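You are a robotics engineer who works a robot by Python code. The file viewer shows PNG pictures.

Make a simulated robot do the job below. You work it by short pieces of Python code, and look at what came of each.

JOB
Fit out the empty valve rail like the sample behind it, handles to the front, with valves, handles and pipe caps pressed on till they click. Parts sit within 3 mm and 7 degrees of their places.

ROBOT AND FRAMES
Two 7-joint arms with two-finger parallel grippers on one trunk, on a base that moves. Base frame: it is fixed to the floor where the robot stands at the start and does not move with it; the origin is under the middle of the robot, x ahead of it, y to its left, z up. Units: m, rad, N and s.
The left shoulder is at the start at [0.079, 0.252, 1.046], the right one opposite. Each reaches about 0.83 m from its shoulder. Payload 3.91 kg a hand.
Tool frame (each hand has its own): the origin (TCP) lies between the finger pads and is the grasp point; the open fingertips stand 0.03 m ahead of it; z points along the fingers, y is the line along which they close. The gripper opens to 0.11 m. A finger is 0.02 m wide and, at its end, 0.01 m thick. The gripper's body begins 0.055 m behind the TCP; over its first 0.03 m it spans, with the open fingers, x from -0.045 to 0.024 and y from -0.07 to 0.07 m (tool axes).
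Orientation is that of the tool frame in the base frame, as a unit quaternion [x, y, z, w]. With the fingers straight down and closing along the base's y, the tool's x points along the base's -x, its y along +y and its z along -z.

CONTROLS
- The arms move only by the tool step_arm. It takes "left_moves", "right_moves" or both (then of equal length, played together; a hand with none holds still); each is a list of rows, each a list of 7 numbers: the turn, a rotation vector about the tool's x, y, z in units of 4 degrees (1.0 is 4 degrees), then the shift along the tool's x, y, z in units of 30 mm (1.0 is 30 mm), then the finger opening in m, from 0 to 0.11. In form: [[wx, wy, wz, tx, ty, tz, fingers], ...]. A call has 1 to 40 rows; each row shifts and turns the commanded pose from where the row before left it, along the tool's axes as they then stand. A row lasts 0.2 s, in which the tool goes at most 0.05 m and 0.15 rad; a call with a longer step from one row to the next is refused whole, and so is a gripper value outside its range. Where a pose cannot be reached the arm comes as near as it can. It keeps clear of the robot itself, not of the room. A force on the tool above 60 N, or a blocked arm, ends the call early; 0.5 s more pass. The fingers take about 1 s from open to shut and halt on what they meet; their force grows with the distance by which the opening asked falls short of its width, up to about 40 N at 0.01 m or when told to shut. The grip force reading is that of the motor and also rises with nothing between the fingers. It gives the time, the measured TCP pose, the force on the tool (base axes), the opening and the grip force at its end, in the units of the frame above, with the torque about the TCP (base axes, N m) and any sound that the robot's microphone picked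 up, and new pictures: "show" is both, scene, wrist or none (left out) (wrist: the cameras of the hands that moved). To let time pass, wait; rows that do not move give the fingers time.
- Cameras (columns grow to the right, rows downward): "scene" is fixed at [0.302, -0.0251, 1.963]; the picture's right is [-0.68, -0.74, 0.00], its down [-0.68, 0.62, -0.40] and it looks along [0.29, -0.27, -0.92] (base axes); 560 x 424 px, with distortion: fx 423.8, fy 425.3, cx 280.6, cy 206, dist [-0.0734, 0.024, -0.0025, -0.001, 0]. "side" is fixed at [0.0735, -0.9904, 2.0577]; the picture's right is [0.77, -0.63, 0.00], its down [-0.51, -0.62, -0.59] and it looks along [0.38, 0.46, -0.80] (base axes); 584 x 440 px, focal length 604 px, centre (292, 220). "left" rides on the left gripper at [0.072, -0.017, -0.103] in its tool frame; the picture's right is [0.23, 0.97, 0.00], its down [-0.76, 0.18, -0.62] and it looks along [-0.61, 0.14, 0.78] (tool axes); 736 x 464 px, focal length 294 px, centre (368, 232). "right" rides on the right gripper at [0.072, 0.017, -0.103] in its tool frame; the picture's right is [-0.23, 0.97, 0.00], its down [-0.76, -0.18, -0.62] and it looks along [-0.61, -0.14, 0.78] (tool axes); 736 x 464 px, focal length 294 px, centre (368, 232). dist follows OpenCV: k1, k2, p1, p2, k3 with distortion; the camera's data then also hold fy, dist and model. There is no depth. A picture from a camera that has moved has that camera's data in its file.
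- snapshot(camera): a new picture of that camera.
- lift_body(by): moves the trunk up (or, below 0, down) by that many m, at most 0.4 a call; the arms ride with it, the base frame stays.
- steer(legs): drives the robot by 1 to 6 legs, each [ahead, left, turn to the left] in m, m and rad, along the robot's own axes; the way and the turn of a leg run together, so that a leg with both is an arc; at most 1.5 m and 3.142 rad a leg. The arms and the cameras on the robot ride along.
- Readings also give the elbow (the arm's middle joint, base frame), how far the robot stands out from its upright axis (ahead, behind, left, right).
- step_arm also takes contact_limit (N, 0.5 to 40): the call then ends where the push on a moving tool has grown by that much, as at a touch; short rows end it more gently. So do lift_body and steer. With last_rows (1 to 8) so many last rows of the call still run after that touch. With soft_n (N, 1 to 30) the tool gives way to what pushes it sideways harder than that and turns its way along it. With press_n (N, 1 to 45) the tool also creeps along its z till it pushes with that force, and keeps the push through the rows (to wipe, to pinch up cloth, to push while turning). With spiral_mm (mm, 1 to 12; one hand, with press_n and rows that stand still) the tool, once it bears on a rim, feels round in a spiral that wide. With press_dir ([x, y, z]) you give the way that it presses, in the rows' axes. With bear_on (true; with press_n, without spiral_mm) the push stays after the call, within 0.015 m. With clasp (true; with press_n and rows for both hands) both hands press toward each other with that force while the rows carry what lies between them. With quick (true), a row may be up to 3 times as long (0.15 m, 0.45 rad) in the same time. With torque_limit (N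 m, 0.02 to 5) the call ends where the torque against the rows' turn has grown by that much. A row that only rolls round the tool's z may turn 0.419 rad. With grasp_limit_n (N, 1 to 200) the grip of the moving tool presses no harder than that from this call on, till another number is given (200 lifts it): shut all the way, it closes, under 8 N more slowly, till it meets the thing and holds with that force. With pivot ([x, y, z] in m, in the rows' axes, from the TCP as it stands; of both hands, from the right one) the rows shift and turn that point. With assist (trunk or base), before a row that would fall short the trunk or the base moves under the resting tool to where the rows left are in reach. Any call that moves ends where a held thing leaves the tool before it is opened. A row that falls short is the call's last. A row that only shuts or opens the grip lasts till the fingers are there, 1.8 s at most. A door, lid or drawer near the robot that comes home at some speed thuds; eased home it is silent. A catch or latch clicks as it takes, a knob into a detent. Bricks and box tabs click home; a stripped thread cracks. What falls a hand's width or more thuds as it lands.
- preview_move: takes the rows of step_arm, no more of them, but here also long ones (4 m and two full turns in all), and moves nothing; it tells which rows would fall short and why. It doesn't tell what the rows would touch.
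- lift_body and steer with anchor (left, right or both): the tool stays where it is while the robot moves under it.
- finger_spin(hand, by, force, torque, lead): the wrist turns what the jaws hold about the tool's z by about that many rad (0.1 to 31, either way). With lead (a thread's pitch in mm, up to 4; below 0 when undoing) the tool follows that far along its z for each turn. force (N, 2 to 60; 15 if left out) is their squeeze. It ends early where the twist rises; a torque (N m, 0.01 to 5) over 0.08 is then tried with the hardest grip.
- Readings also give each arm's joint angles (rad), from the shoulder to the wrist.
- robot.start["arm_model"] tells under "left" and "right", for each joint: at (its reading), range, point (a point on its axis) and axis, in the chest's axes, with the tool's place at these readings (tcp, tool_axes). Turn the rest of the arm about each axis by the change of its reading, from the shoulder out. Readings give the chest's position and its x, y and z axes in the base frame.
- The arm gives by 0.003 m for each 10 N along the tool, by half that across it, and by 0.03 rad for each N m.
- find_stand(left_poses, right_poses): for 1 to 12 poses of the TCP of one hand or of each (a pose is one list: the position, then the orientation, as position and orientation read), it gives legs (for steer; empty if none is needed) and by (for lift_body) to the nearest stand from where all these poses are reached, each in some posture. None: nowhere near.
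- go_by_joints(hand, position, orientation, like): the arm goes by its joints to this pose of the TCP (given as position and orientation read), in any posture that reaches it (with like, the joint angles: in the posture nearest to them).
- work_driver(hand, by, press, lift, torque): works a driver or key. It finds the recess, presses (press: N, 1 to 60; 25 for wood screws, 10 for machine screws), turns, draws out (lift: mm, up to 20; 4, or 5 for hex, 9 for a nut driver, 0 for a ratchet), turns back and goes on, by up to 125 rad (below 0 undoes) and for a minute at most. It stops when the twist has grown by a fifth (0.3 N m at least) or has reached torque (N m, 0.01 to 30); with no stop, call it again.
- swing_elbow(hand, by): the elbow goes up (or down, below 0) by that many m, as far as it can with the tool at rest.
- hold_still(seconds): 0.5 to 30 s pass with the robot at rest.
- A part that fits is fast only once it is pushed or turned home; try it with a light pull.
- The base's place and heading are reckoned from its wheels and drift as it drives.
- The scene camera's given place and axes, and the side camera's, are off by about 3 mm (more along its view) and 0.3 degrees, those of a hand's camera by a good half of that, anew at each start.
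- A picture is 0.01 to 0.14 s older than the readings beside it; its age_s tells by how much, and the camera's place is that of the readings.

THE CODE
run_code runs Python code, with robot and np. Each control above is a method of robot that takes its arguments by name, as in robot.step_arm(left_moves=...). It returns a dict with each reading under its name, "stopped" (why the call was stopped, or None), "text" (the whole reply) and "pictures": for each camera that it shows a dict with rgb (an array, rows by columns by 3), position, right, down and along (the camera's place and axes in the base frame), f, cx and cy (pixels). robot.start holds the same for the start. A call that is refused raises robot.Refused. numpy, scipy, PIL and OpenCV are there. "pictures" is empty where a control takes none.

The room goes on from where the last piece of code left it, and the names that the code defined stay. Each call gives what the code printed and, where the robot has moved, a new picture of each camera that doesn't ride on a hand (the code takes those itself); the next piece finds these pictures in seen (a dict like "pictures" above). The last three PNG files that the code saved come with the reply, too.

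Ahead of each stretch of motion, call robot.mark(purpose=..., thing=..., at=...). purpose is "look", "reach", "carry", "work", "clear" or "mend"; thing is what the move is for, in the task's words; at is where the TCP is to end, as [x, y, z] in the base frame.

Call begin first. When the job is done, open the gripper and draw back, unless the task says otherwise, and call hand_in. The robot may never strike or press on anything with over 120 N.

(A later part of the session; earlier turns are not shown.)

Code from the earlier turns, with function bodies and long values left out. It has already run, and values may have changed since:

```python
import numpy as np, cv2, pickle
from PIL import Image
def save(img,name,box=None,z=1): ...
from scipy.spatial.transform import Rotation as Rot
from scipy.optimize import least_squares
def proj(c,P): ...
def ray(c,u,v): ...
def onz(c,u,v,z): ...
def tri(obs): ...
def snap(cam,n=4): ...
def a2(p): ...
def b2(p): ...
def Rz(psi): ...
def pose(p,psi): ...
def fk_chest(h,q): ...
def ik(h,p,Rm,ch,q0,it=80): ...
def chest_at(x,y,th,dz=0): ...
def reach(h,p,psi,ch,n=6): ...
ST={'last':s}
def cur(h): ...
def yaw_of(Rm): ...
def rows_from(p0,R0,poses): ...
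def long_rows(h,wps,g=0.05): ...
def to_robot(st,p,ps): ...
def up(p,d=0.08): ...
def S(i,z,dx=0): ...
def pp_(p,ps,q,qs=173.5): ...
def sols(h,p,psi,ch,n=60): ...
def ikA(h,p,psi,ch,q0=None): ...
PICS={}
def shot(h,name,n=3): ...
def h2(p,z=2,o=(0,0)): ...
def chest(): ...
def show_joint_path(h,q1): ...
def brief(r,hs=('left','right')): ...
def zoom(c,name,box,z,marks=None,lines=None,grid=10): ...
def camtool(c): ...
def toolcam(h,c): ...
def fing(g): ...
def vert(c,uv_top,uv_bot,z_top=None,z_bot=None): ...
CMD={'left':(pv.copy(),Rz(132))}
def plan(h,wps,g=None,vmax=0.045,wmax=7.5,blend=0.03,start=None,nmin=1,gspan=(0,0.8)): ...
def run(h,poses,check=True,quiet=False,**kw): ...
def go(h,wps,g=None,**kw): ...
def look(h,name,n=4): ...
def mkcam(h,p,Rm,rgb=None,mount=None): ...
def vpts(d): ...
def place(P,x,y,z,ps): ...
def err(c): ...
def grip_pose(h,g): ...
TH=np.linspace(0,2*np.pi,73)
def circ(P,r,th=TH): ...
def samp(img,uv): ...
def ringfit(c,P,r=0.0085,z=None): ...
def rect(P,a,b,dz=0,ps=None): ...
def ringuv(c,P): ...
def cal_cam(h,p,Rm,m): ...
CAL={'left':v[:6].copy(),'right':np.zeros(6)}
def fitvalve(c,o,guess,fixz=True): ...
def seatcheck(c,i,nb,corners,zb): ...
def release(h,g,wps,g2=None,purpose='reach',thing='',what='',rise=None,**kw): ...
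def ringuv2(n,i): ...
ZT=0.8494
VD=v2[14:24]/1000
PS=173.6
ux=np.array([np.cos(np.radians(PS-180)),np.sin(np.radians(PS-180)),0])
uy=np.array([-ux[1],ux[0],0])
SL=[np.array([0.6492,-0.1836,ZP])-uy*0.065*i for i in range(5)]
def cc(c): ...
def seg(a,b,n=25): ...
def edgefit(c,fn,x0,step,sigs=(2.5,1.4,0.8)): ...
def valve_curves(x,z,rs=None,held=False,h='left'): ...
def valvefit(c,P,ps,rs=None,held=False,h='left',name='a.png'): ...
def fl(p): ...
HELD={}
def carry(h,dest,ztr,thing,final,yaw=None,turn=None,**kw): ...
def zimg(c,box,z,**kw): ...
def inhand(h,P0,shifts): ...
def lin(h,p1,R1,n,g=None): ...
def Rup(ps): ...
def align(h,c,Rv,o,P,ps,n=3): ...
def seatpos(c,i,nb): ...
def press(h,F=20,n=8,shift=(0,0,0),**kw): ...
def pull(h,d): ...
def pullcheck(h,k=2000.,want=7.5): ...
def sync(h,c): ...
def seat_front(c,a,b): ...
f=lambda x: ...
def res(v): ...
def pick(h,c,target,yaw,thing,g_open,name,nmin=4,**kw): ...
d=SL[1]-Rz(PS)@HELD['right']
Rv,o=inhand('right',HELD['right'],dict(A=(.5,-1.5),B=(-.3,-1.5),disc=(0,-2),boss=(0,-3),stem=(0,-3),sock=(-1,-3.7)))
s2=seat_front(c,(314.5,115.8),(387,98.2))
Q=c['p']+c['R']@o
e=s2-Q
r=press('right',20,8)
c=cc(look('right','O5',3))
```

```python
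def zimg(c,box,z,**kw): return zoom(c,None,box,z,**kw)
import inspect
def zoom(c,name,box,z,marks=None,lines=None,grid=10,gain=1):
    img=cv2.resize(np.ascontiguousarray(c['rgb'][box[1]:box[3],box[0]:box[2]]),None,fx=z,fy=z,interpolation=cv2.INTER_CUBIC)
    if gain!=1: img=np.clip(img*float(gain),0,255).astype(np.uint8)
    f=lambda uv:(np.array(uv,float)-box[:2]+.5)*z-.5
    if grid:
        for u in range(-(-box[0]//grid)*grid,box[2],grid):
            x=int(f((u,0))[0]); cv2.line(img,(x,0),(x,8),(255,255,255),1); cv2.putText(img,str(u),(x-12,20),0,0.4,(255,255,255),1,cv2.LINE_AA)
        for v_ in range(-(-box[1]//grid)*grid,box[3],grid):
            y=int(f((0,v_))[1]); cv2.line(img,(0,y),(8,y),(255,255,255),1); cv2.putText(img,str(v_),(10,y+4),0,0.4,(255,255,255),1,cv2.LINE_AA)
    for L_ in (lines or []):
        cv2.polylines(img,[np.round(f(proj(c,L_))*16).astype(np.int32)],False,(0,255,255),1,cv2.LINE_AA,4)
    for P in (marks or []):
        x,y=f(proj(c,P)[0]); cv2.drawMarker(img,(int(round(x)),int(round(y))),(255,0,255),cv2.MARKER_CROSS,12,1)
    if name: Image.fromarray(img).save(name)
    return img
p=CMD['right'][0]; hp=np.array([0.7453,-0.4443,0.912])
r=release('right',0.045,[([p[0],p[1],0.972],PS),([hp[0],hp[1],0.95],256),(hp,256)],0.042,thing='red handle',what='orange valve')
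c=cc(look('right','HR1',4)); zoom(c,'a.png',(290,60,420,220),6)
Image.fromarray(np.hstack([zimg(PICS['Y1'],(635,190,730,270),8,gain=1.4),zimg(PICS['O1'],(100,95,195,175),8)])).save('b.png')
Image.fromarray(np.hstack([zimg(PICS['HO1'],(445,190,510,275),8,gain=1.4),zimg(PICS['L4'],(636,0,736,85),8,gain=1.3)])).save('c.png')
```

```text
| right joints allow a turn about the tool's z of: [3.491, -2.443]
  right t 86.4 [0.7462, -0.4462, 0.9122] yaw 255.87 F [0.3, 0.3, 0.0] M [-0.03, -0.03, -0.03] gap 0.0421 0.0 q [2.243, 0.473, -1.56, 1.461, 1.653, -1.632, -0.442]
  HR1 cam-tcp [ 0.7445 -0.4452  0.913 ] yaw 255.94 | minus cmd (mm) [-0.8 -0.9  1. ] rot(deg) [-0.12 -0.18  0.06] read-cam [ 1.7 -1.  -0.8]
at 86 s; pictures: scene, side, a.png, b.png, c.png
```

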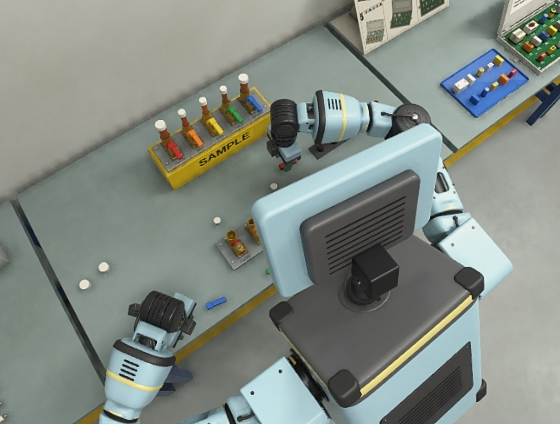

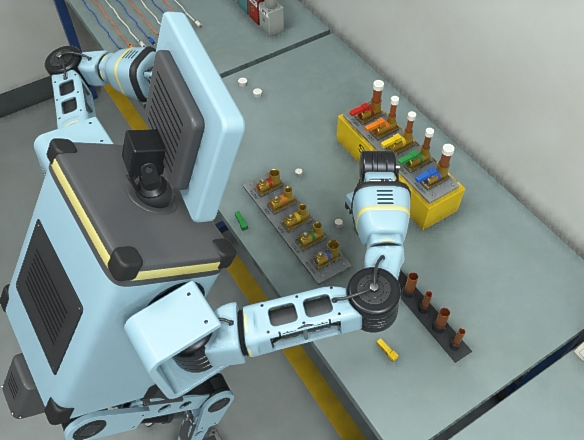

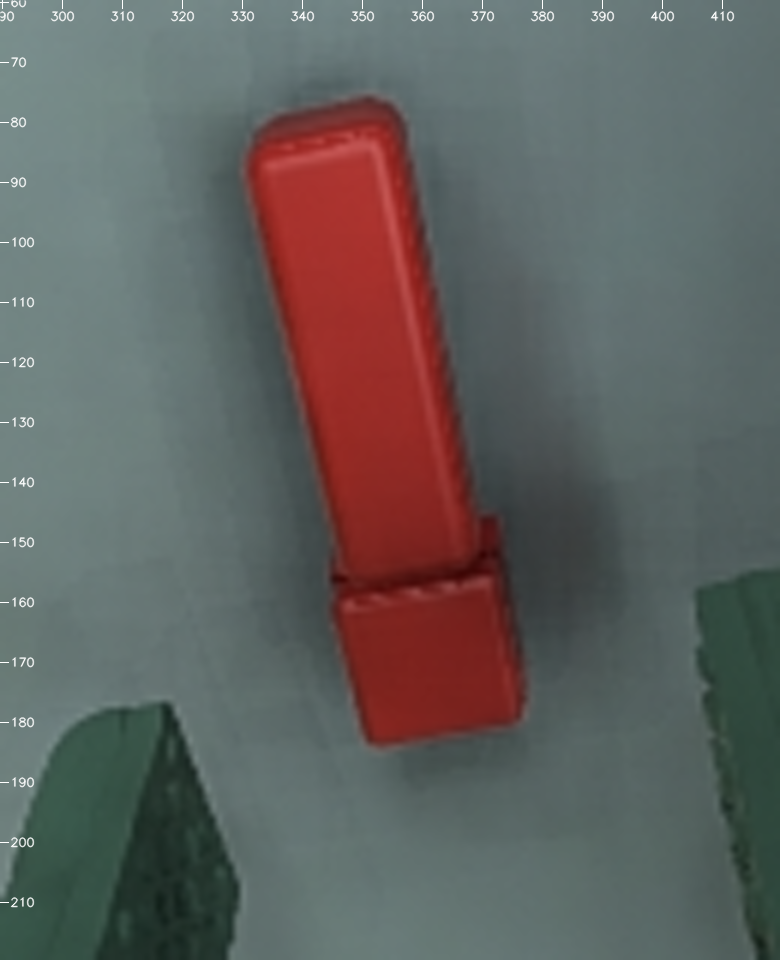

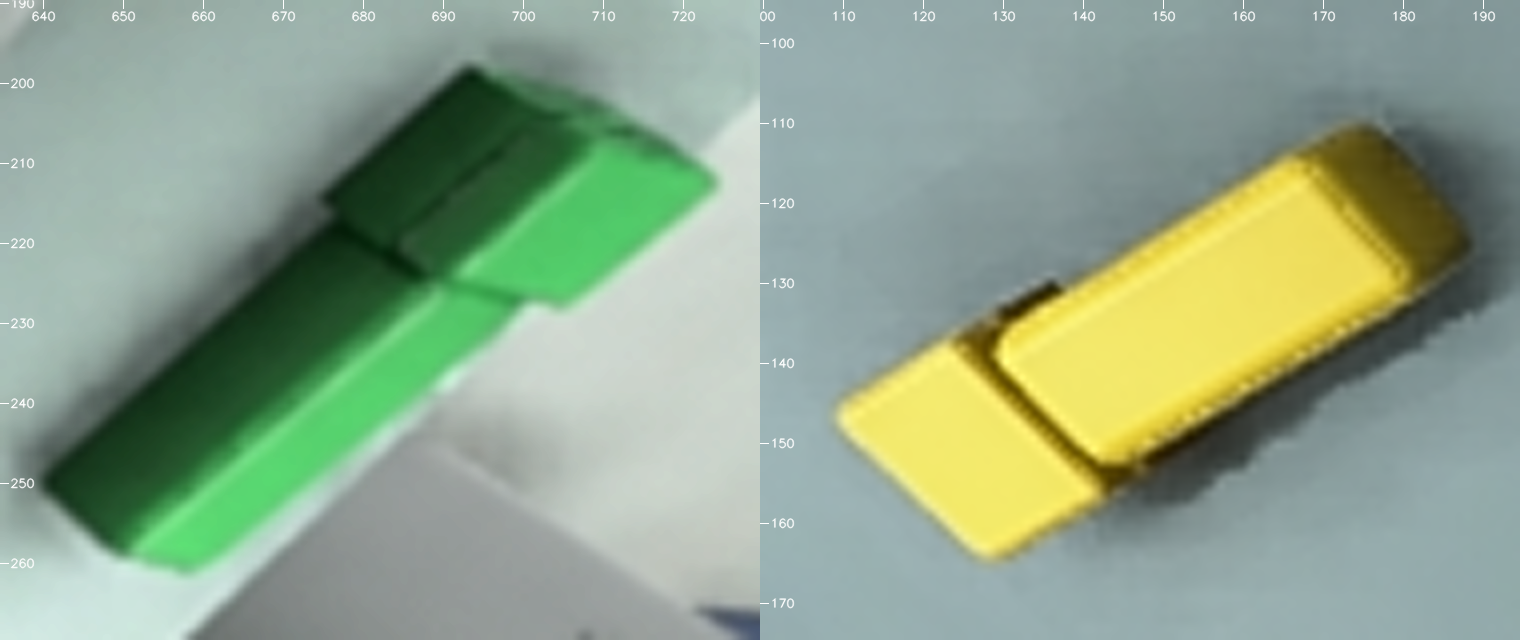

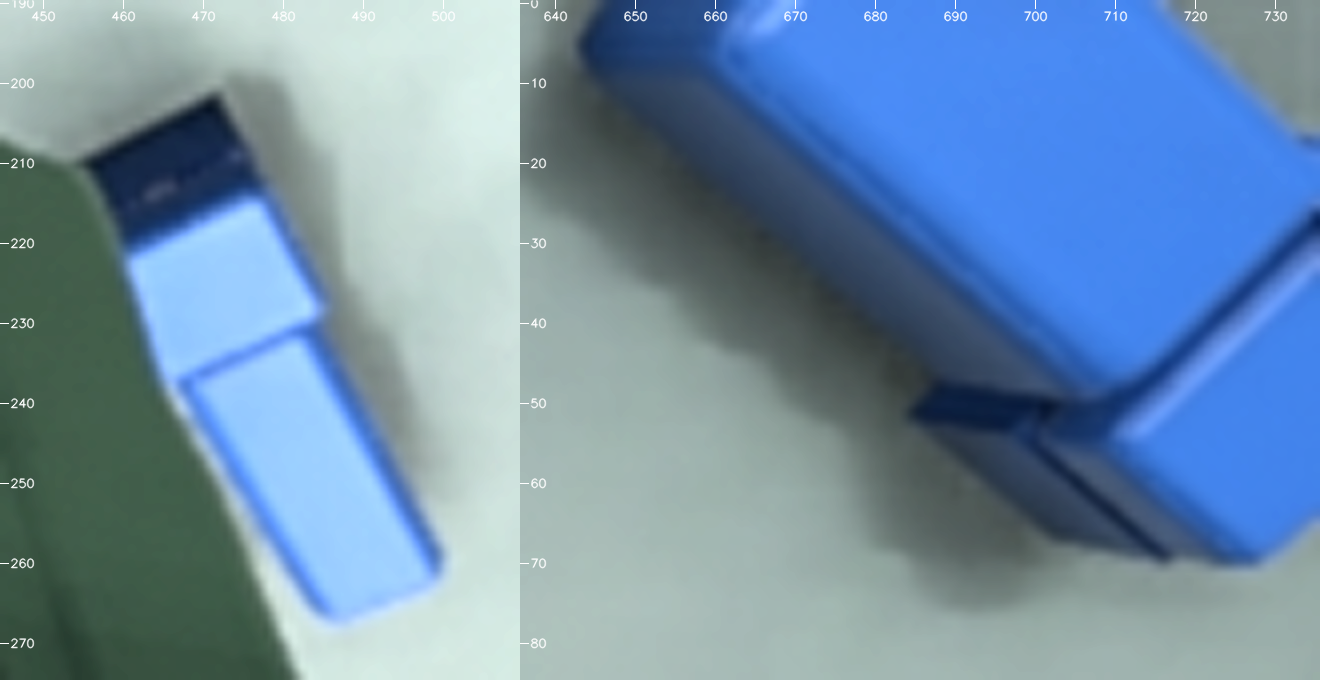

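```python
def hpts(d):
    a,H,Lx,b,Hl,hb,th=d
    P=dict(BRb=(-a,-a,0),FRb=(a,-a,0),BLb=(-a,a,0),FLb=(a,a,0),BRt=(-a,-a,H),FRt=(a,-a,H),BLt=(-a,a,H),FLt=(a,a,H),TRb=(Lx,-b,hb),TRt=(Lx,-b,Hl),TLt=(Lx,b,Hl),TLb=(Lx,b,hb),Rb=(a,-b,hb))
    Rm=Rot.from_euler('y',th*1000,degrees=True).as_matrix()
    return {k:Rm@(np.array(p)-[a,0,0])+[a,0,0] for k,p in P.items()}
hob=[('Y1',dict(BRb=(693.5,197.3),FRb=(674.7,214.7),BRt=(709.5,206.3),FRt=(689.3,224),BLt=(725,212.3),FLt=(705,228.8),TRb=(638.8,250.3),TRt=(649.5,259.8),TLt=(659,262.2),Rb=(677,217)),(529,-240,77)),
('HR1',dict(FLt=(344.8,158.5),FRt=(372.8,153.7),BLt=(350.8,184.3),BRt=(377.5,179.8),FRb=(372.7,145.3),TLt=(329.8,84.5),TRt=(356.5,79.5)),(745,-444,256)),
('HO1',dict(FLt=(357.5,143),FRt=(385.7,149.7),BLt=(352,169.7),BRt=(378.3,176.3),FLb=(359.3,135),TLt=(379.8,68),TRt=(407.5,75)),(569,52,24)),
('HO1',dict(BLb=(471.8,201),BRb=(454.3,209.7),BLt=(477.7,213),BRt=(460,221.7),FLt=(485.7,228.7),TLt=(501,261.5),TRt=(484.7,268.5)),(572,-27,251)),
('O1',dict(BLt=(108.5,146.3),BRt=(127.8,165.3),FLt=(124,136),FRt=(143.5,156),FLb=(136.3,129.3),TLb=(174.8,108.7),TRb=(189.3,125),TLt=(166.5,113),TRt=(182,130.5)),(570,-714,87))]
def res(v):
    Hh=hpts(v[:7]/1000); out=[]
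    for i,(n,o,_) in enumerate(hob):
        c_=cc(PICS[n]); x,y,ps=v[7+3*i:10+3*i]
        for k,uv in o.items(): out+=list(proj(c_,place(Hh[k],x/1000,y/1000,ZT,ps))[0]-uv)
    return np.array(out)
B=least_squares(res,np.r_[8,12,48,6.5,10,1,0,np.ravel([o[2] for o in hob])]); sd=np.sqrt(np.diag(np.linalg.inv(B.jac.T@B.jac)))*.5
print('a H Lx b Hl hb th',B.x[:7].round(2),sd[:7].round(2)); print(B.x[7:].reshape(-1,3).round(1)); print(B.fun.round(1))
HB=B.x.copy()
```

```text
a H Lx b Hl hb th [ 7.68 13.27 45.3   6.33 12.92  2.11  0.65] [0.05 0.22 0.13 0.08 0.47 0.39 0.5 ]
[[ 528.2 -240.4   76.6]
 [ 747.9 -445.1  253.1]
 [ 570.1   54.9   22.4]
 [ 574.7  -27.   249.3]
 [ 571.8 -714.1   89.4]]
[-0.5  0.5 -0.  -0.8 -0.5  1.6 -0.2  0.4  0.6  0.1  0.2 -0.3 -0.3  0.  -1.7 -0.5  1.2 -0.2  1.3 -1.1  0.3  0.6 -0.1  0.7  0.3 -0.7 -0.3 -0.5 -0.3
 -0.2  0.3  0.1 -0.2 -0.2  1.   0.6  0.1  0.8  0.1 -0.7 -0.2 -1.2 -0.4 -0.2  0.7 -0.3 -1.2  0.5  1.9 -0.4 -2.2  1.   2.  -0.9 -3.2  0.7  1.5 -0.7
  0.3  0.7 -0.3  0.2 -0.1 -0.3  0.5 -0.5 -0.1  0.4 -0.  -0.1 -0.4  0.4  0.1 -0.5  0.2  0.4 -0.1 -0.  -0.1  0.2]
at 86 s; pictures: none, as the robot has not moved
```

```python
HA,HH,HL,HBW=0.0076,0.0130,0.0453,0.0062
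def handle_curves(x,z,h,held=False):
    sg=1 if h=='left' else -1   # side of the handle that the camera sees
    cv=[seg((-HA,-.006,HH-.0003),(-HA,.006,HH-.0003),20),seg((HL,-.004,.0015),(HL,.004,.0015),15),
        seg((.014,sg*HBW,.0015),(.042,sg*HBW,.0015),25),seg((.014,-sg*HBW,.011),(.042,-sg*HBW,.011),25)]
    if not held: cv+=[seg((-.006,sg*HA,.0),(.006,sg*HA,.0),15),seg((-.006,-sg*HA,HH-.0003),(.006,-sg*HA,HH-.0003),15)]
    return [place(k,x[0],x[1],z,x[2]) for k in cv]
def handlefit(c,P,ps,h,held=False,name='a.png',sigs=(2.5,1.4,0.8)):
    x,sc_=edgefit(c,lambda x:handle_curves(x,P[2],h,held),[P[0],P[1],ps],[.001,.001,1.5],sigs)
    u=proj(c,P)[0].astype(int)
    zoom(c,name,(u[0]-55,u[1]-120,u[0]+55,u[1]+45),5,lines=handle_curves(x,P[2],h,held)+[place(rect((0,0,HH),HA,HA,0,0),x[0],x[1],P[2],x[2])]); Q=np.array([x[0],x[1],P[2]])
    print('  handle',Q,'yaw %.2f'%x[2],'score %.2f'%sc_,'in tool',(c['R'].T@(Q-c['p'])*1000).round(2),'dyaw %.2f'%(x[2]-yaw_of(c['R']))); return Q,x[2]
c=cc(PICS['HR1']); Q,yh=handlefit(c,[.7479,-.4451,ZT],253.1,'right',name='b.png')
sync('right',c)
c=pick('right',c,[Q[0],Q[1],0.8825],yh,'red handle',0.034,'HR2')
Q,yh=handlefit(c,np.r_[c['p'][:2],ZT],yaw_of(c['R']),'right',True); zoom(c,'c.png',(300,65,410,230),6,gain=1.3)
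```

```text
handle [ 0.7484 -0.4452  0.8494] yaw 253.20 score 4.96 in tool [-1.09 -2.97 63.19] dyaw -2.74
  | right joints allow a turn about the tool's z of: [3.316, -2.618]
  right t 88.0 [0.7485, -0.4443, 0.8814] yaw 253.33 F [0.3, -0.5, 0.3] M [0.02, -0.01, 0.01] gap 0.0154 40.3 q [2.19, 0.466, -1.574, 1.457, 1.611, -1.59, -0.396]
  HR2 cam-tcp [ 0.7483 -0.4428  0.8832] yaw 253.41 | minus cmd (mm) [-0.1  2.4  0.7] rot(deg) [-0.11 -0.17 -0.14] read-cam [ 0.2 -1.5 -1.8]
  handle [ 0.7479 -0.4453  0.8494] yaw 252.73 score 4.48 in tool [ 1.89 -0.13 32.89] dyaw -0.68
at 88 s; pictures: scene, side, b.png, a.png, c.png
```

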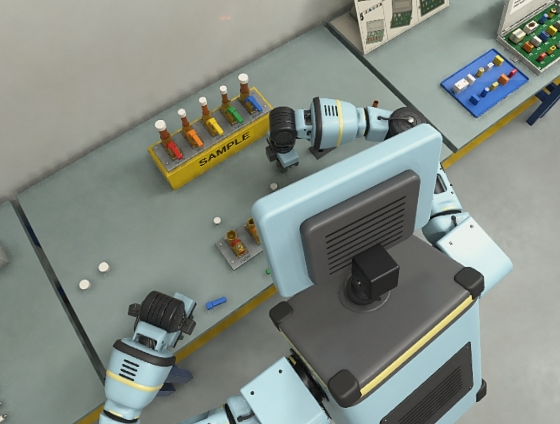

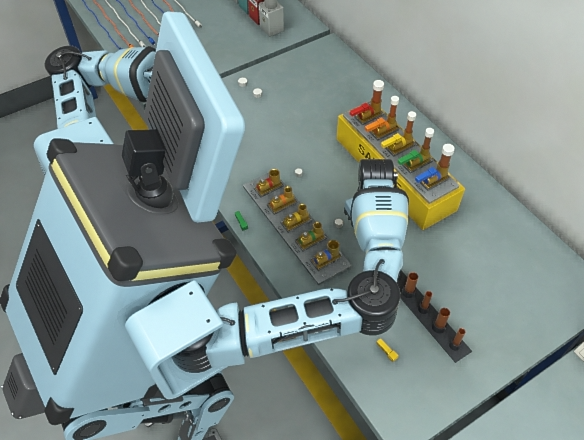

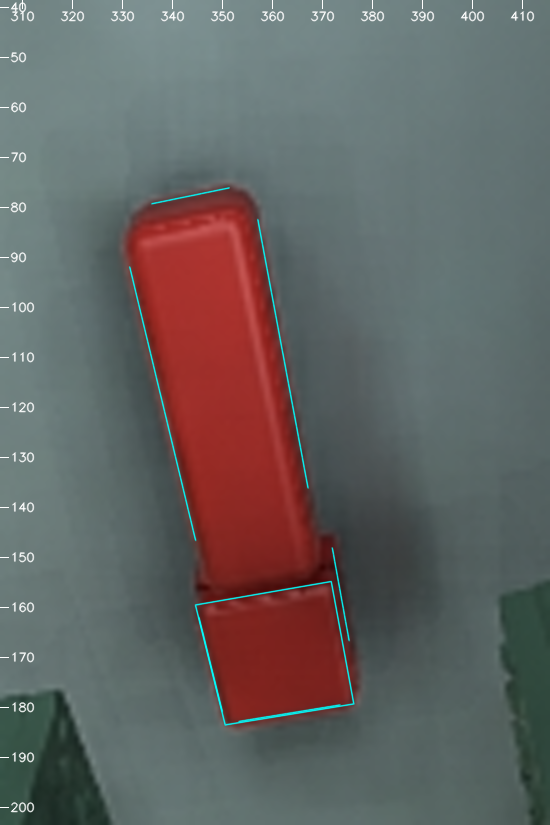

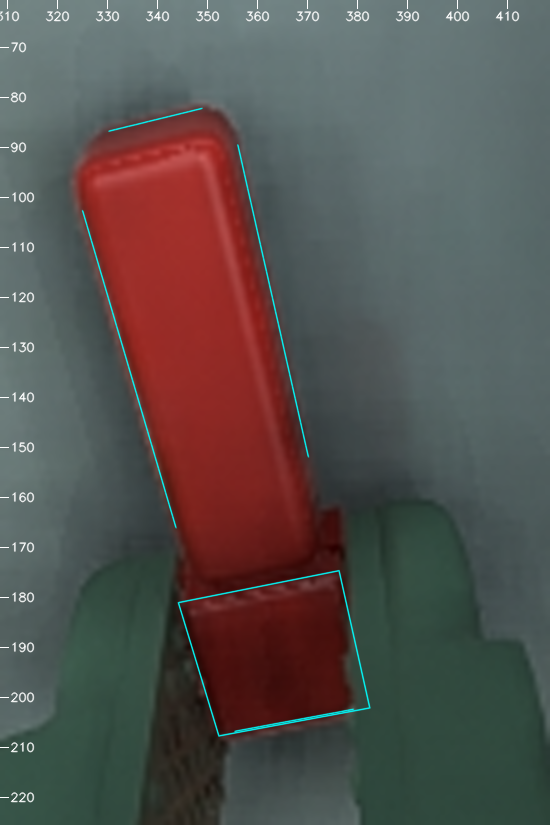

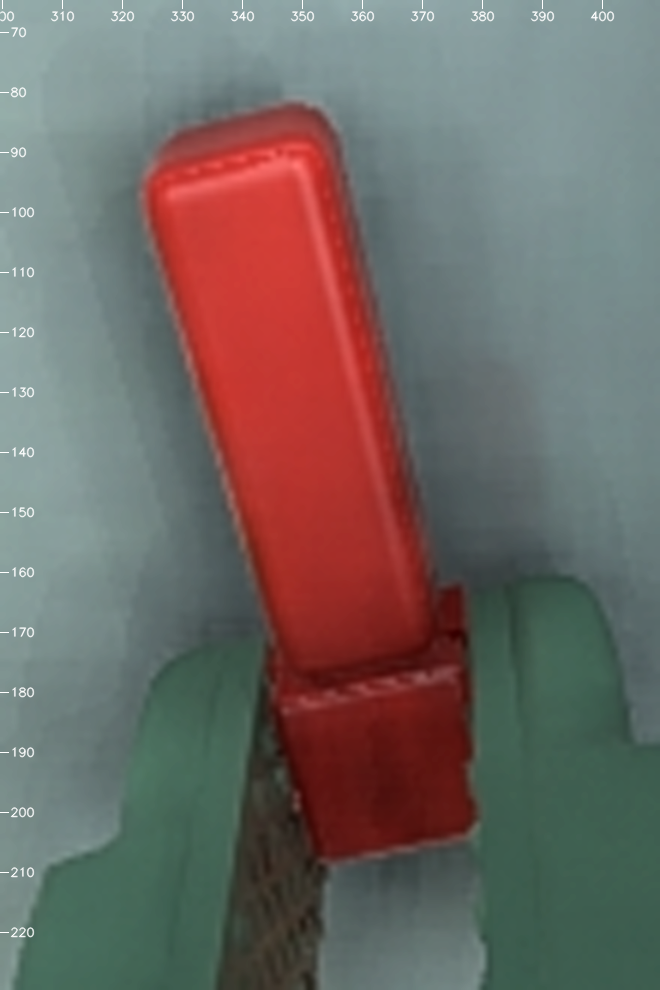

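```python
HELD['right']=c['R'].T@(Q-c['p']); HELD['right'][0]-=0.0002
def stem(i): return SL[i]-ux*0.017+[0,0,0.041]
d=stem(0)-Rz(PS)@HELD['right']
carry('right',d+[0,0,0.007],0.962,'red handle',d-[0,0,.0075])
c=cc(look('right','HR3',4)); save(c['rgb'],'c.png',None,2); zoom(c,'a.png',(290,55,420,230),6,gain=1.2)
```

```text
| right joints allow a turn about the tool's z of: [1.571, -4.538]
  right t 91.4 [0.6338, -0.1806, 0.9399] yaw 173.81 F [0.4, 0.1, 0.2] M [0.01, 0.0, 0.02] gap 0.0153 39.8 q [2.382, -0.098, -1.58, 1.435, 1.805, -1.571, 1.532]
  HR3 cam-tcp [ 0.6324 -0.1803  0.942 ] yaw 173.68 | minus cmd (mm) [-1.6  1.5  1.7] rot(deg) [ 0.01 -0.04 -0.08] read-cam [ 1.4 -0.3 -2.1]
at 91 s; pictures: scene, side, c.png, a.png
```

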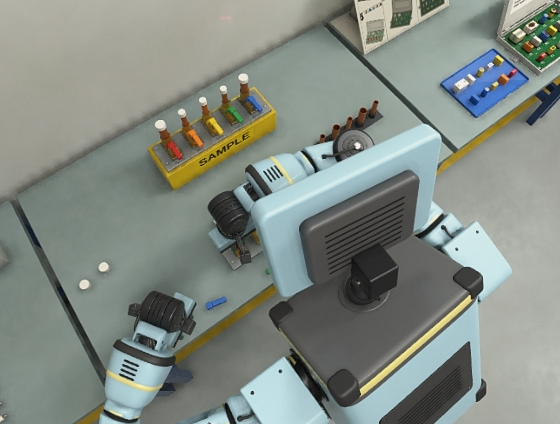

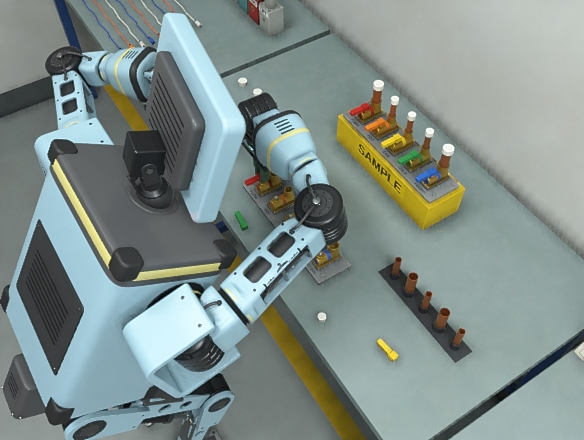

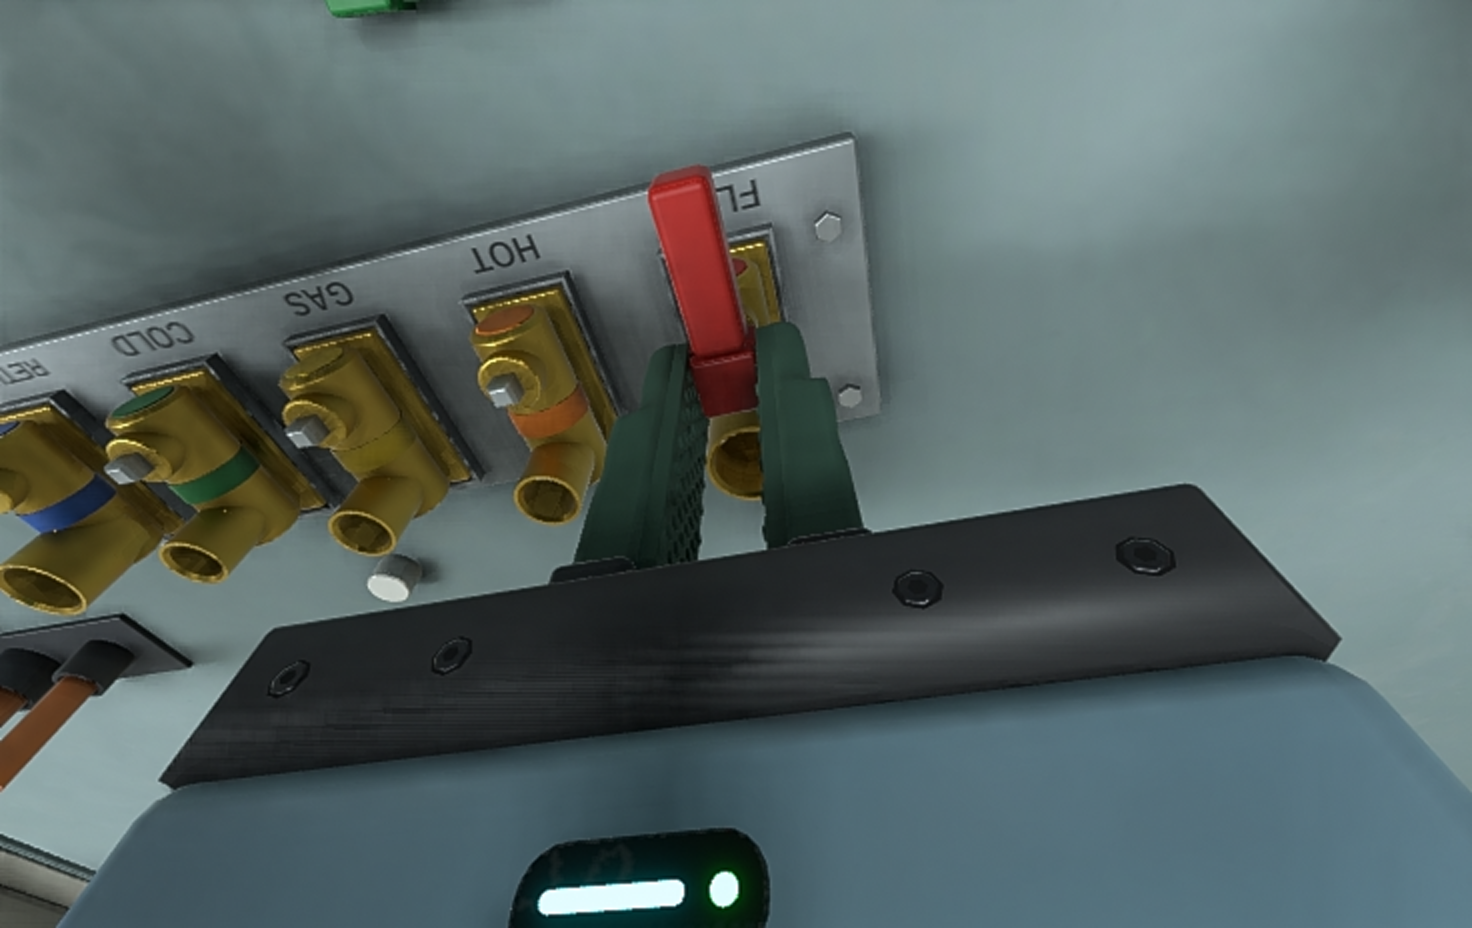

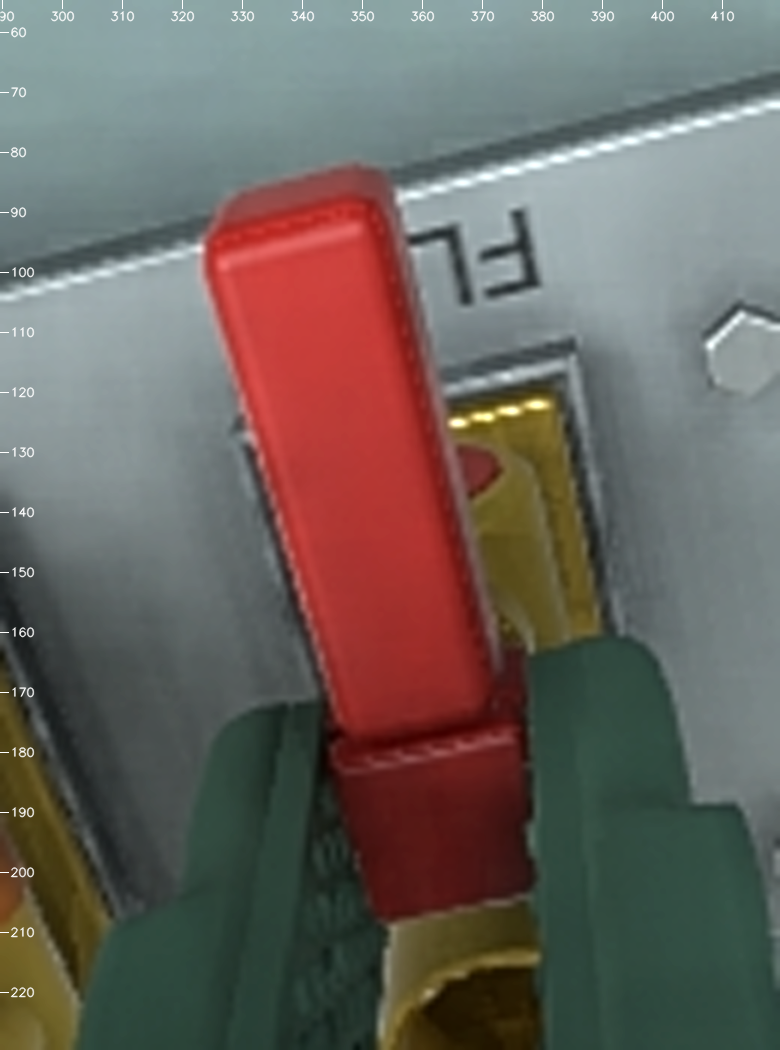

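```python
from matplotlib.path import Path as MPath
```

```text
Traceback (most recent call last):
  File "code61", line 2, in <module>
    from matplotlib.path import Path as MPath
ModuleNotFoundError: No module named 'matplotlib'
at 91 s; pictures: none, as the robot has not moved
```

```python
def occ_mask(h,gap,extra=()):
    m=np.zeros((464,736),np.uint8); tc=cal_cam(h,np.zeros(3),np.eye(3),CAL[h])
    def box(x0,x1,y0,y1,z0,z1):
        uv=proj(tc,[(x,y,z) for x in(x0,x1) for y in(y0,y1) for z in(z0,z1)]); cv2.fillConvexPoly(m,cv2.convexHull(np.round(uv).astype(np.int32)),1)
    for sg in (1,-1):
        box(-.011,.011,sg*gap/2,sg*(gap/2+.012),.01,.031); box(-.011,.011,sg*gap/2,sg*(gap/2+.019),-.05,.015)
    for b in extra: box(*b)
    poly=np.array([(80,303),(147,232),(592,305),(642,377),(700,463),(0,463),(0,395)]) if h=='left' else np.array([(80,388),(135,314),(596,241),(671,318),(735,395),(735,463),(28,463)])
    cv2.fillPoly(m,[poly.astype(np.int32)],1); m=cv2.dilate(m,np.ones((7,7),np.uint8)); m[:4]=1;m[-4:]=1;m[:,:4]=1;m[:,-4:]=1
    return m
BIG=[1,0,0,0,1]
RP=dict(hl=.0350,hw=.0177,xk=-.0182,zk=.0459,r0=.0104,r1=.0139)
def rail_curves(c,P,socks=range(5),discs=range(5),fronts=range(5)):
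    cv=[]
    for i in range(5):
        o=SL[i]; sd_=np.sign((c['position']-o)@uy); L_=[]
        if i in fronts:
            L_+=[seg((P['hl'],-.015,0),(P['hl'],.015,0),14)]
            if abs((c['position']-o)@uy)>0.035: L_+=[seg((.033,-sd_*P['hw'],0),(-.01,-sd_*P['hw'],0),16)]
        if i in socks: L_+=[circ((P['xk'],0,P['zk']),P['r1'] if BIG[i] else P['r0'],np.linspace(0,2*np.pi,36))]
        if i in discs and i!=2: L_+=[np.stack([VD[8]+0*TH[::3],.009*np.cos(TH[::3]),VD[9]+.009*np.sin(TH[::3])],1)]
        cv+=[place(k,*o,PS) for k in L_]
    return cv
def masked(c,cvs,m,maxu=330):
    keep=[]
    for k in cvs:
        uv=np.round(proj(c,k)).astype(int); ok=(np.abs(uv[:,0]-368)<maxu)&(uv[:,1]>0)&(uv[:,1]<463); ok[ok]&=m[uv[ok,1],uv[ok,0]]==0
        idx=np.where(ok)[0]; runs=[r for r in np.split(idx,np.where(np.diff(idx)>1)[0]+1) if len(r)>=4]; keep.append(runs)
    return keep
def railfit(c,m,name='a.png',free=(),P=None,maxu=330,**kw):
    P=dict(P or RP); keep=masked(c,rail_curves(c,P,**kw),m,maxu)
    def fn(x):
        Pq=dict(P); Pq.update(zip(free,x[3:])); return [k[r]+x[:3] for k,rs in zip(rail_curves(c,Pq,**kw),keep) for r in rs]
    x,sc_=edgefit(c,fn,[0,0,0]+[P[k] for k in free],[.0007]*3+[.0003]*len(free),(2,1.2,.7))
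    if name: zoom(c,name,(40,30,700,330),2.2,lines=fn(x),grid=0,gain=1.2)
    print('  rail shift ux,uy,z (mm)',(np.array([x[:3]@ux,x[:3]@uy,x[2]])*1000).round(2),dict(zip(free,(x[3:]*1000).round(2))),'score %.2f'%sc_); return x[:3]
HBOX=(-.009,.050,-.009,.009,.018,.034)
c=cc(PICS['HR3']); m=occ_mask('right',.0154,[HBOX])
dS=railfit(c,m,'a.png'); railfit(c,m,None,free=('xk','zk','r0','r1'))
c_=cc(PICS['O3']); railfit(c_,occ_mask('right',.023,[(-.034,.034,-.017,.017,-.01,.04)]),'b.png',free=('xk','zk','r0','r1'))
Q=c['p']+c['R']@HELD['right']; e=stem(0)+dS-Q; print('hub to stem',(e@ux*1000).round(2),(e@uy*1000).round(2),-e[2])
```

```text
rail shift ux,uy,z (mm) [-0.34  0.49  1.3 ] {} score 4.74
  rail shift ux,uy,z (mm) [ 0.12 -0.11  0.16] {'xk': np.float64(-17.57), 'zk': np.float64(46.66), 'r0': np.float64(9.82), 'r1': np.float64(13.42)} score 5.03
  rail shift ux,uy,z (mm) [ 0.52  0.77 -0.43] {'xk': np.float64(-17.34), 'zk': np.float64(48.08), 'r0': np.float64(9.77), 'r1': np.float64(13.38)} score 4.58
hub to stem 0.7 -0.72 0.006340078465508214
at 91 s; pictures: a.png, b.png
```

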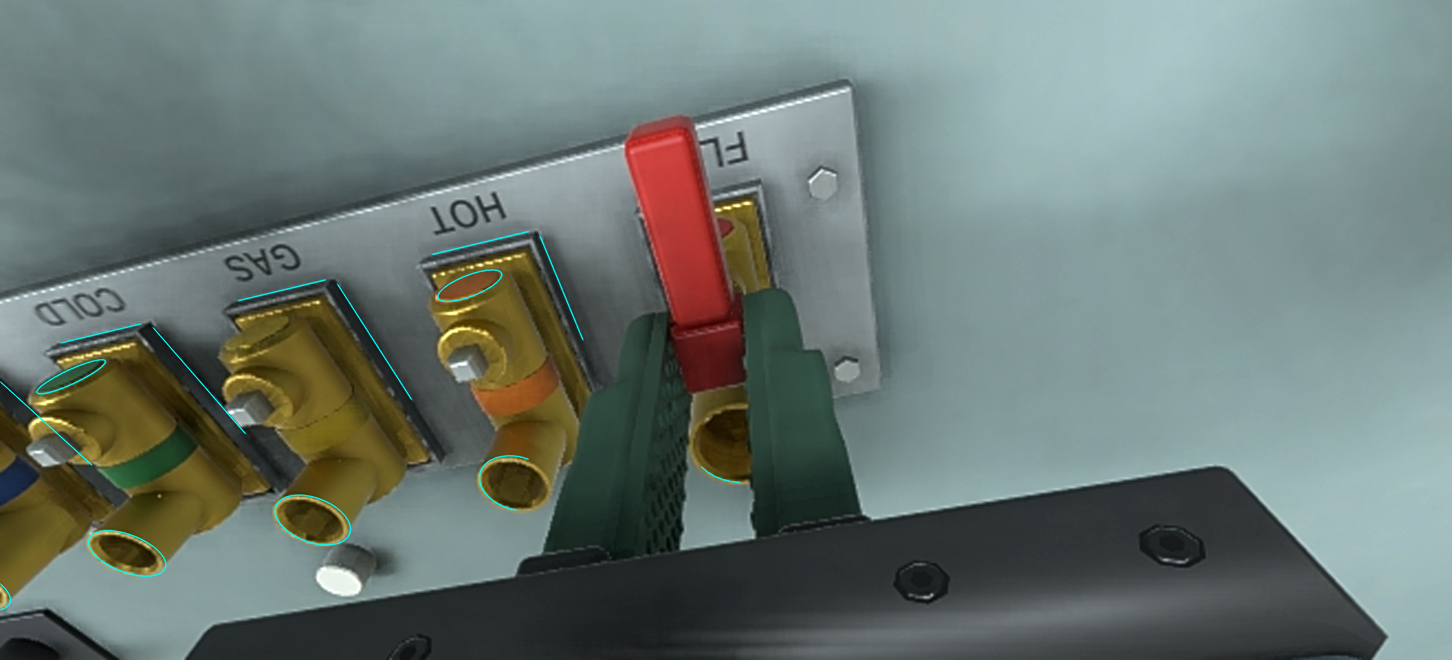

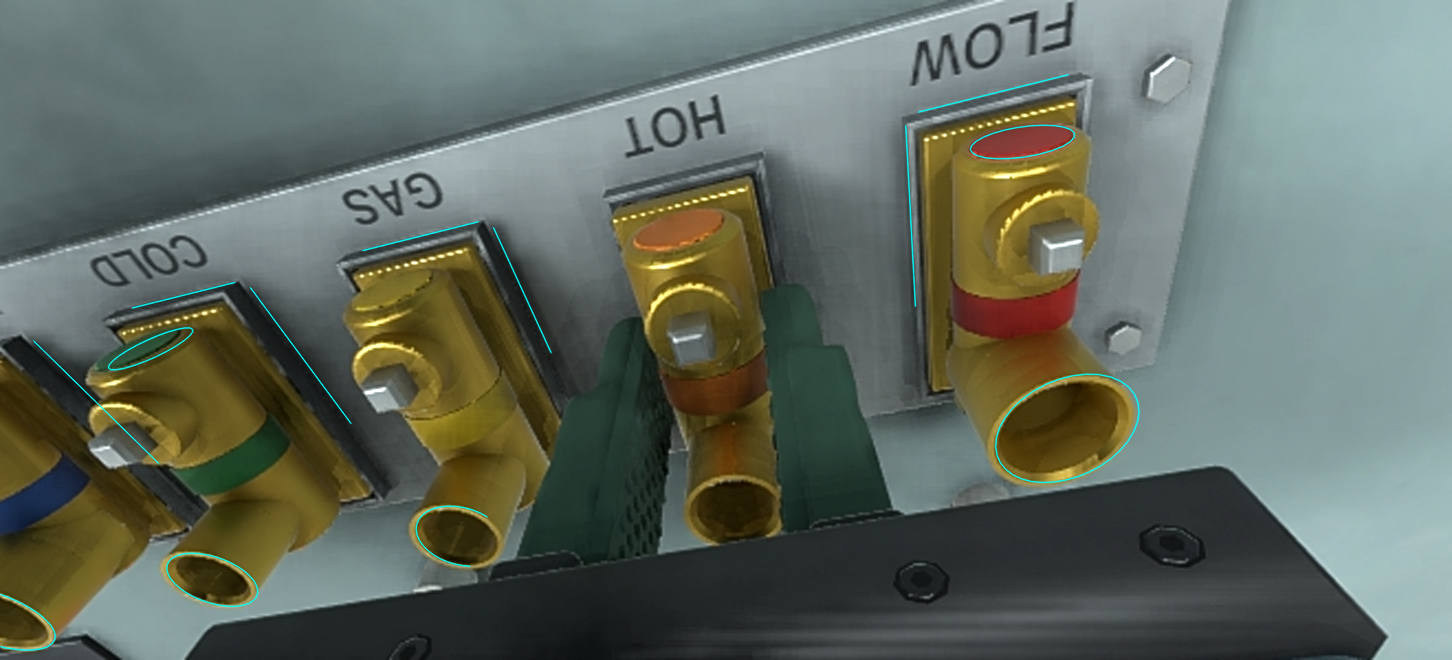

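```python
s1=seat_front(c,(328,124.8),(385.8,110.8)); e=s1-ux*.017-Q; print('by own corners',(e@ux*1000).round(2),(e@uy*1000).round(2))
def stemlines(o): return [place(rect((.017,0,.0335),.004,.004,0,0),*o,PS),place(rect((.017,0,.041),.0028,.0028,0,0),*o,PS),place(circ((.017,0,.0335),.009),*o,PS)]
ims=[]
for i in (1,2,3):
    u=proj(c,stem(i)-[0,0,.005])[0].astype(int); b=(u[0]-25,u[1]-25,u[0]+25,u[1]+25)
    ims.append(np.vstack([zimg(c,b,9,grid=5),zimg(c,b,9,grid=0,lines=stemlines(SL[i]+dS))]))
Image.fromarray(np.hstack(ims)).save('a.png')
```

```text
seat width 36.3
by own corners 1.8 -1.49
at 91 s; pictures: a.png
```

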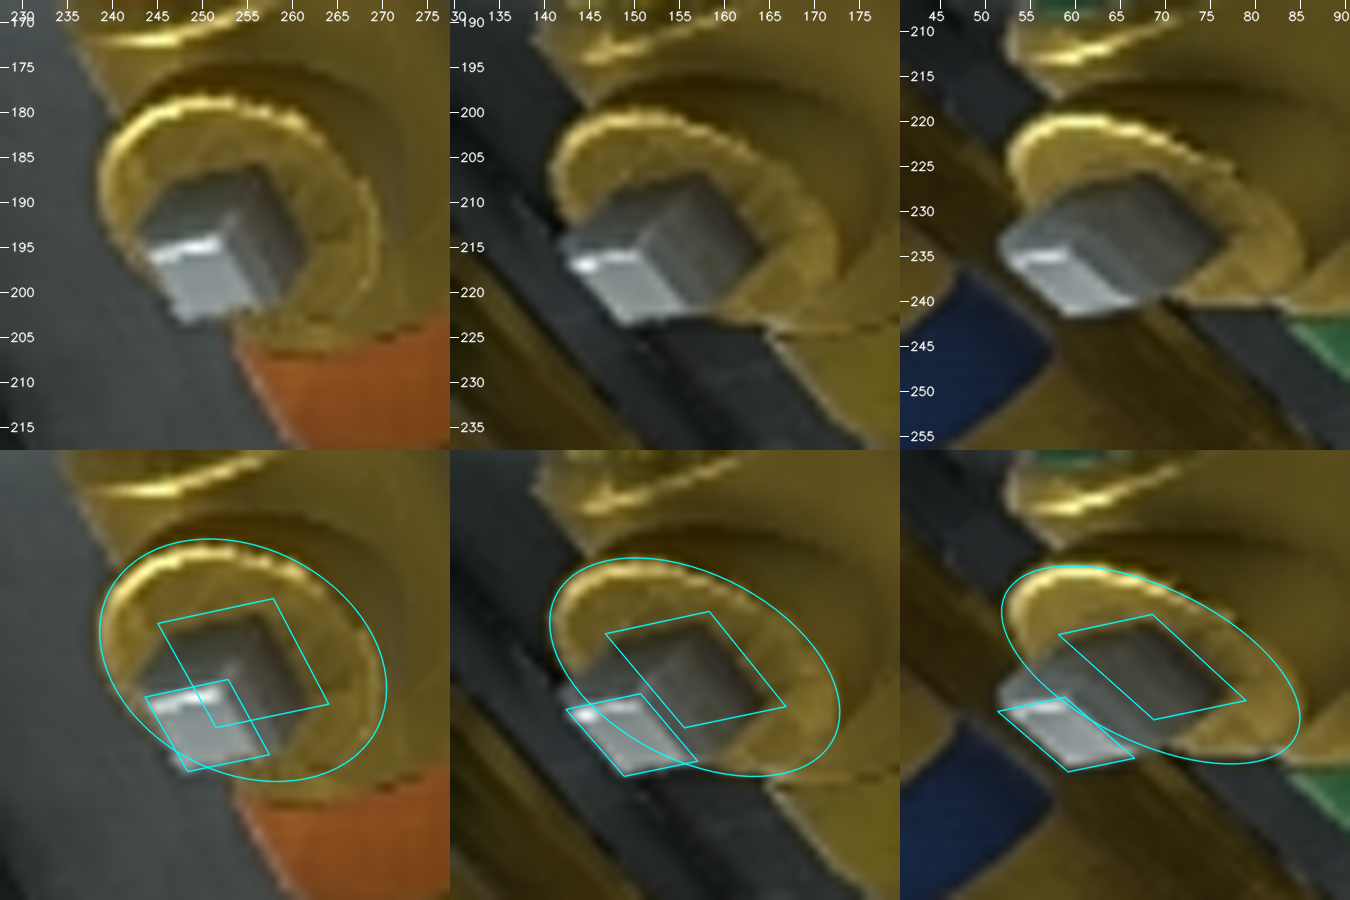

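```python
r=go('right',[(CMD['right'][0]+ux*0.001-uy*0.001-[0,0,0.0052],PS+0.4)],nmin=2)
c=cc(look('right','HR4',3)); dS=railfit(c,m,None); Q=c['p']+c['R']@HELD['right']; e=stem(0)+dS-Q; print('hub to stem',(e@ux*1000).round(2),(e@uy*1000).round(2),-e[2])
if np.linalg.norm(e[:2])<0.0012:
    robot.mark(purpose='work',thing='red handle',at=fl(CMD['right'][0]-[0,0,.008]))
    r=press('right',18,8)
    c=cc(look('right','HR5',3)); dS=railfit(c,m,None); Q=c['p']+c['R']@HELD['right']; e=stem(0)+dS-Q; print('hub to stem',(e@ux*1000).round(2),(e@uy*1000).round(2),-e[2])
zoom(c,'a.png',(290,55,420,230),6,gain=1.2)
```

```text
| right joints allow a turn about the tool's z of: [1.571, -4.538]
  right t 92.1 [0.6342, -0.1816, 0.9358] yaw 173.93 F [0.6, 0.6, 0.1] M [0.03, 0.0, -0.01] gap 0.0153 40.4 q [2.372, -0.093, -1.587, 1.443, 1.794, -1.562, 1.534]
  HR4 cam-tcp [ 0.6344 -0.1821  0.936 ] yaw 173.84 | minus cmd (mm) [-0.5  0.7  0.9] rot(deg) [-0.01 -0.19  0.16] read-cam [-0.2  0.5 -0.2]
  rail shift ux,uy,z (mm) [0.67 0.32 2.14] {} score 4.74
hub to stem 0.25 0.38 0.00048386350916163057
  | right joints allow a turn about the tool's z of: [1.571, -4.538] / heard: snap, pop
  right t 93.9 [0.6337, -0.1824, 0.9264] yaw 173.69 F [0.1, -1.6, 17.5] M [-0.07, -0.04, -0.02] gap 0.0153 40.0 q [2.354, -0.091, -1.595, 1.449, 1.777, -1.552, 1.538]
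  HR5 cam-tcp [ 0.6335 -0.1826  0.9276] yaw 173.68 | minus cmd (mm) [-1.3  0.3 -7.5] rot(deg) [-0.14 -0.13  0.32] read-cam [ 0.2  0.2 -1.2]
  rail shift ux,uy,z (mm) [-0.74  0.11  1.91] {} score 4.78
hub to stem -0.52 0.81 -0.008189271554484123
at 94 s; pictures: scene, side, a.png
```

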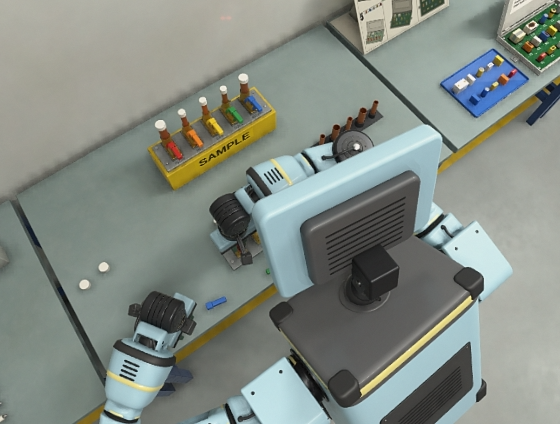

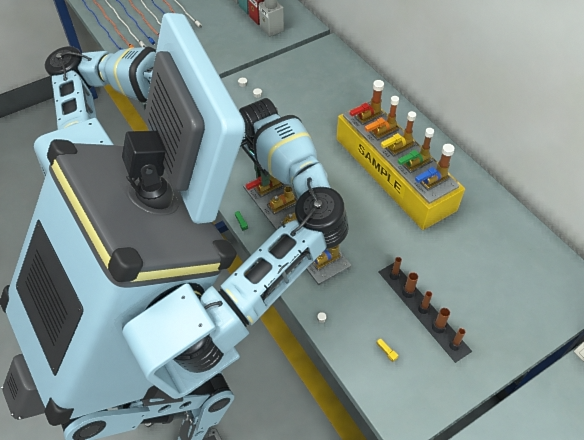

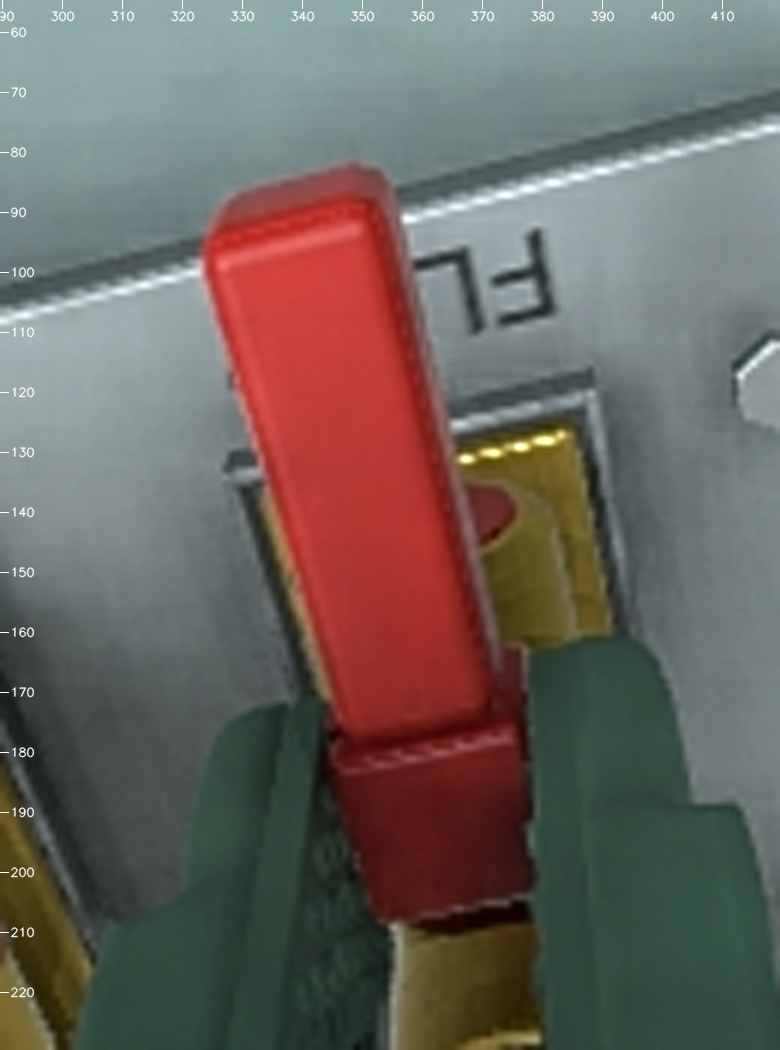

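```python
print(ST['last'].get('heard'))
print(pullcheck('right',2250,5))
c=cc(look('right','HR6',3)); dS=railfit(c,m,None); Q=c['p']+c['R']@HELD['right']; e=stem(0)+dS-Q; print('hub to stem',(e@ux*1000).round(2),(e@uy*1000).round(2),-e[2])
zoom(c,'a.png',(290,55,420,230),6,gain=1.2)
```

```text
snap, pop
  | right joints allow a turn about the tool's z of: [1.571, -4.538]
  right t 95.0 [0.6342, -0.1818, 0.9259] yaw 173.70 F [0.1, -2.8, -2.4] M [-0.13, -0.04, 0.0] gap 0.0153 39.7 q [2.356, -0.098, -1.593, 1.443, 1.778, -1.56, 1.538]
  mean force [-0.13, -2.39, -1.75]
(-1.75, -0.000500000000000056)
  HR6 cam-tcp [ 0.633  -0.181   0.9283] yaw 173.72 | minus cmd (mm) [-1.9  1.9  1.4] rot(deg) [ 0.31 -0.07  0.28] read-cam [ 1.2 -0.8 -2.4]
  rail shift ux,uy,z (mm) [-0.92  0.22  1.87] {} score 4.80
hub to stem -0.52 0.06 -0.008069687097750133
at 95 s; pictures: scene, side, a.png
```

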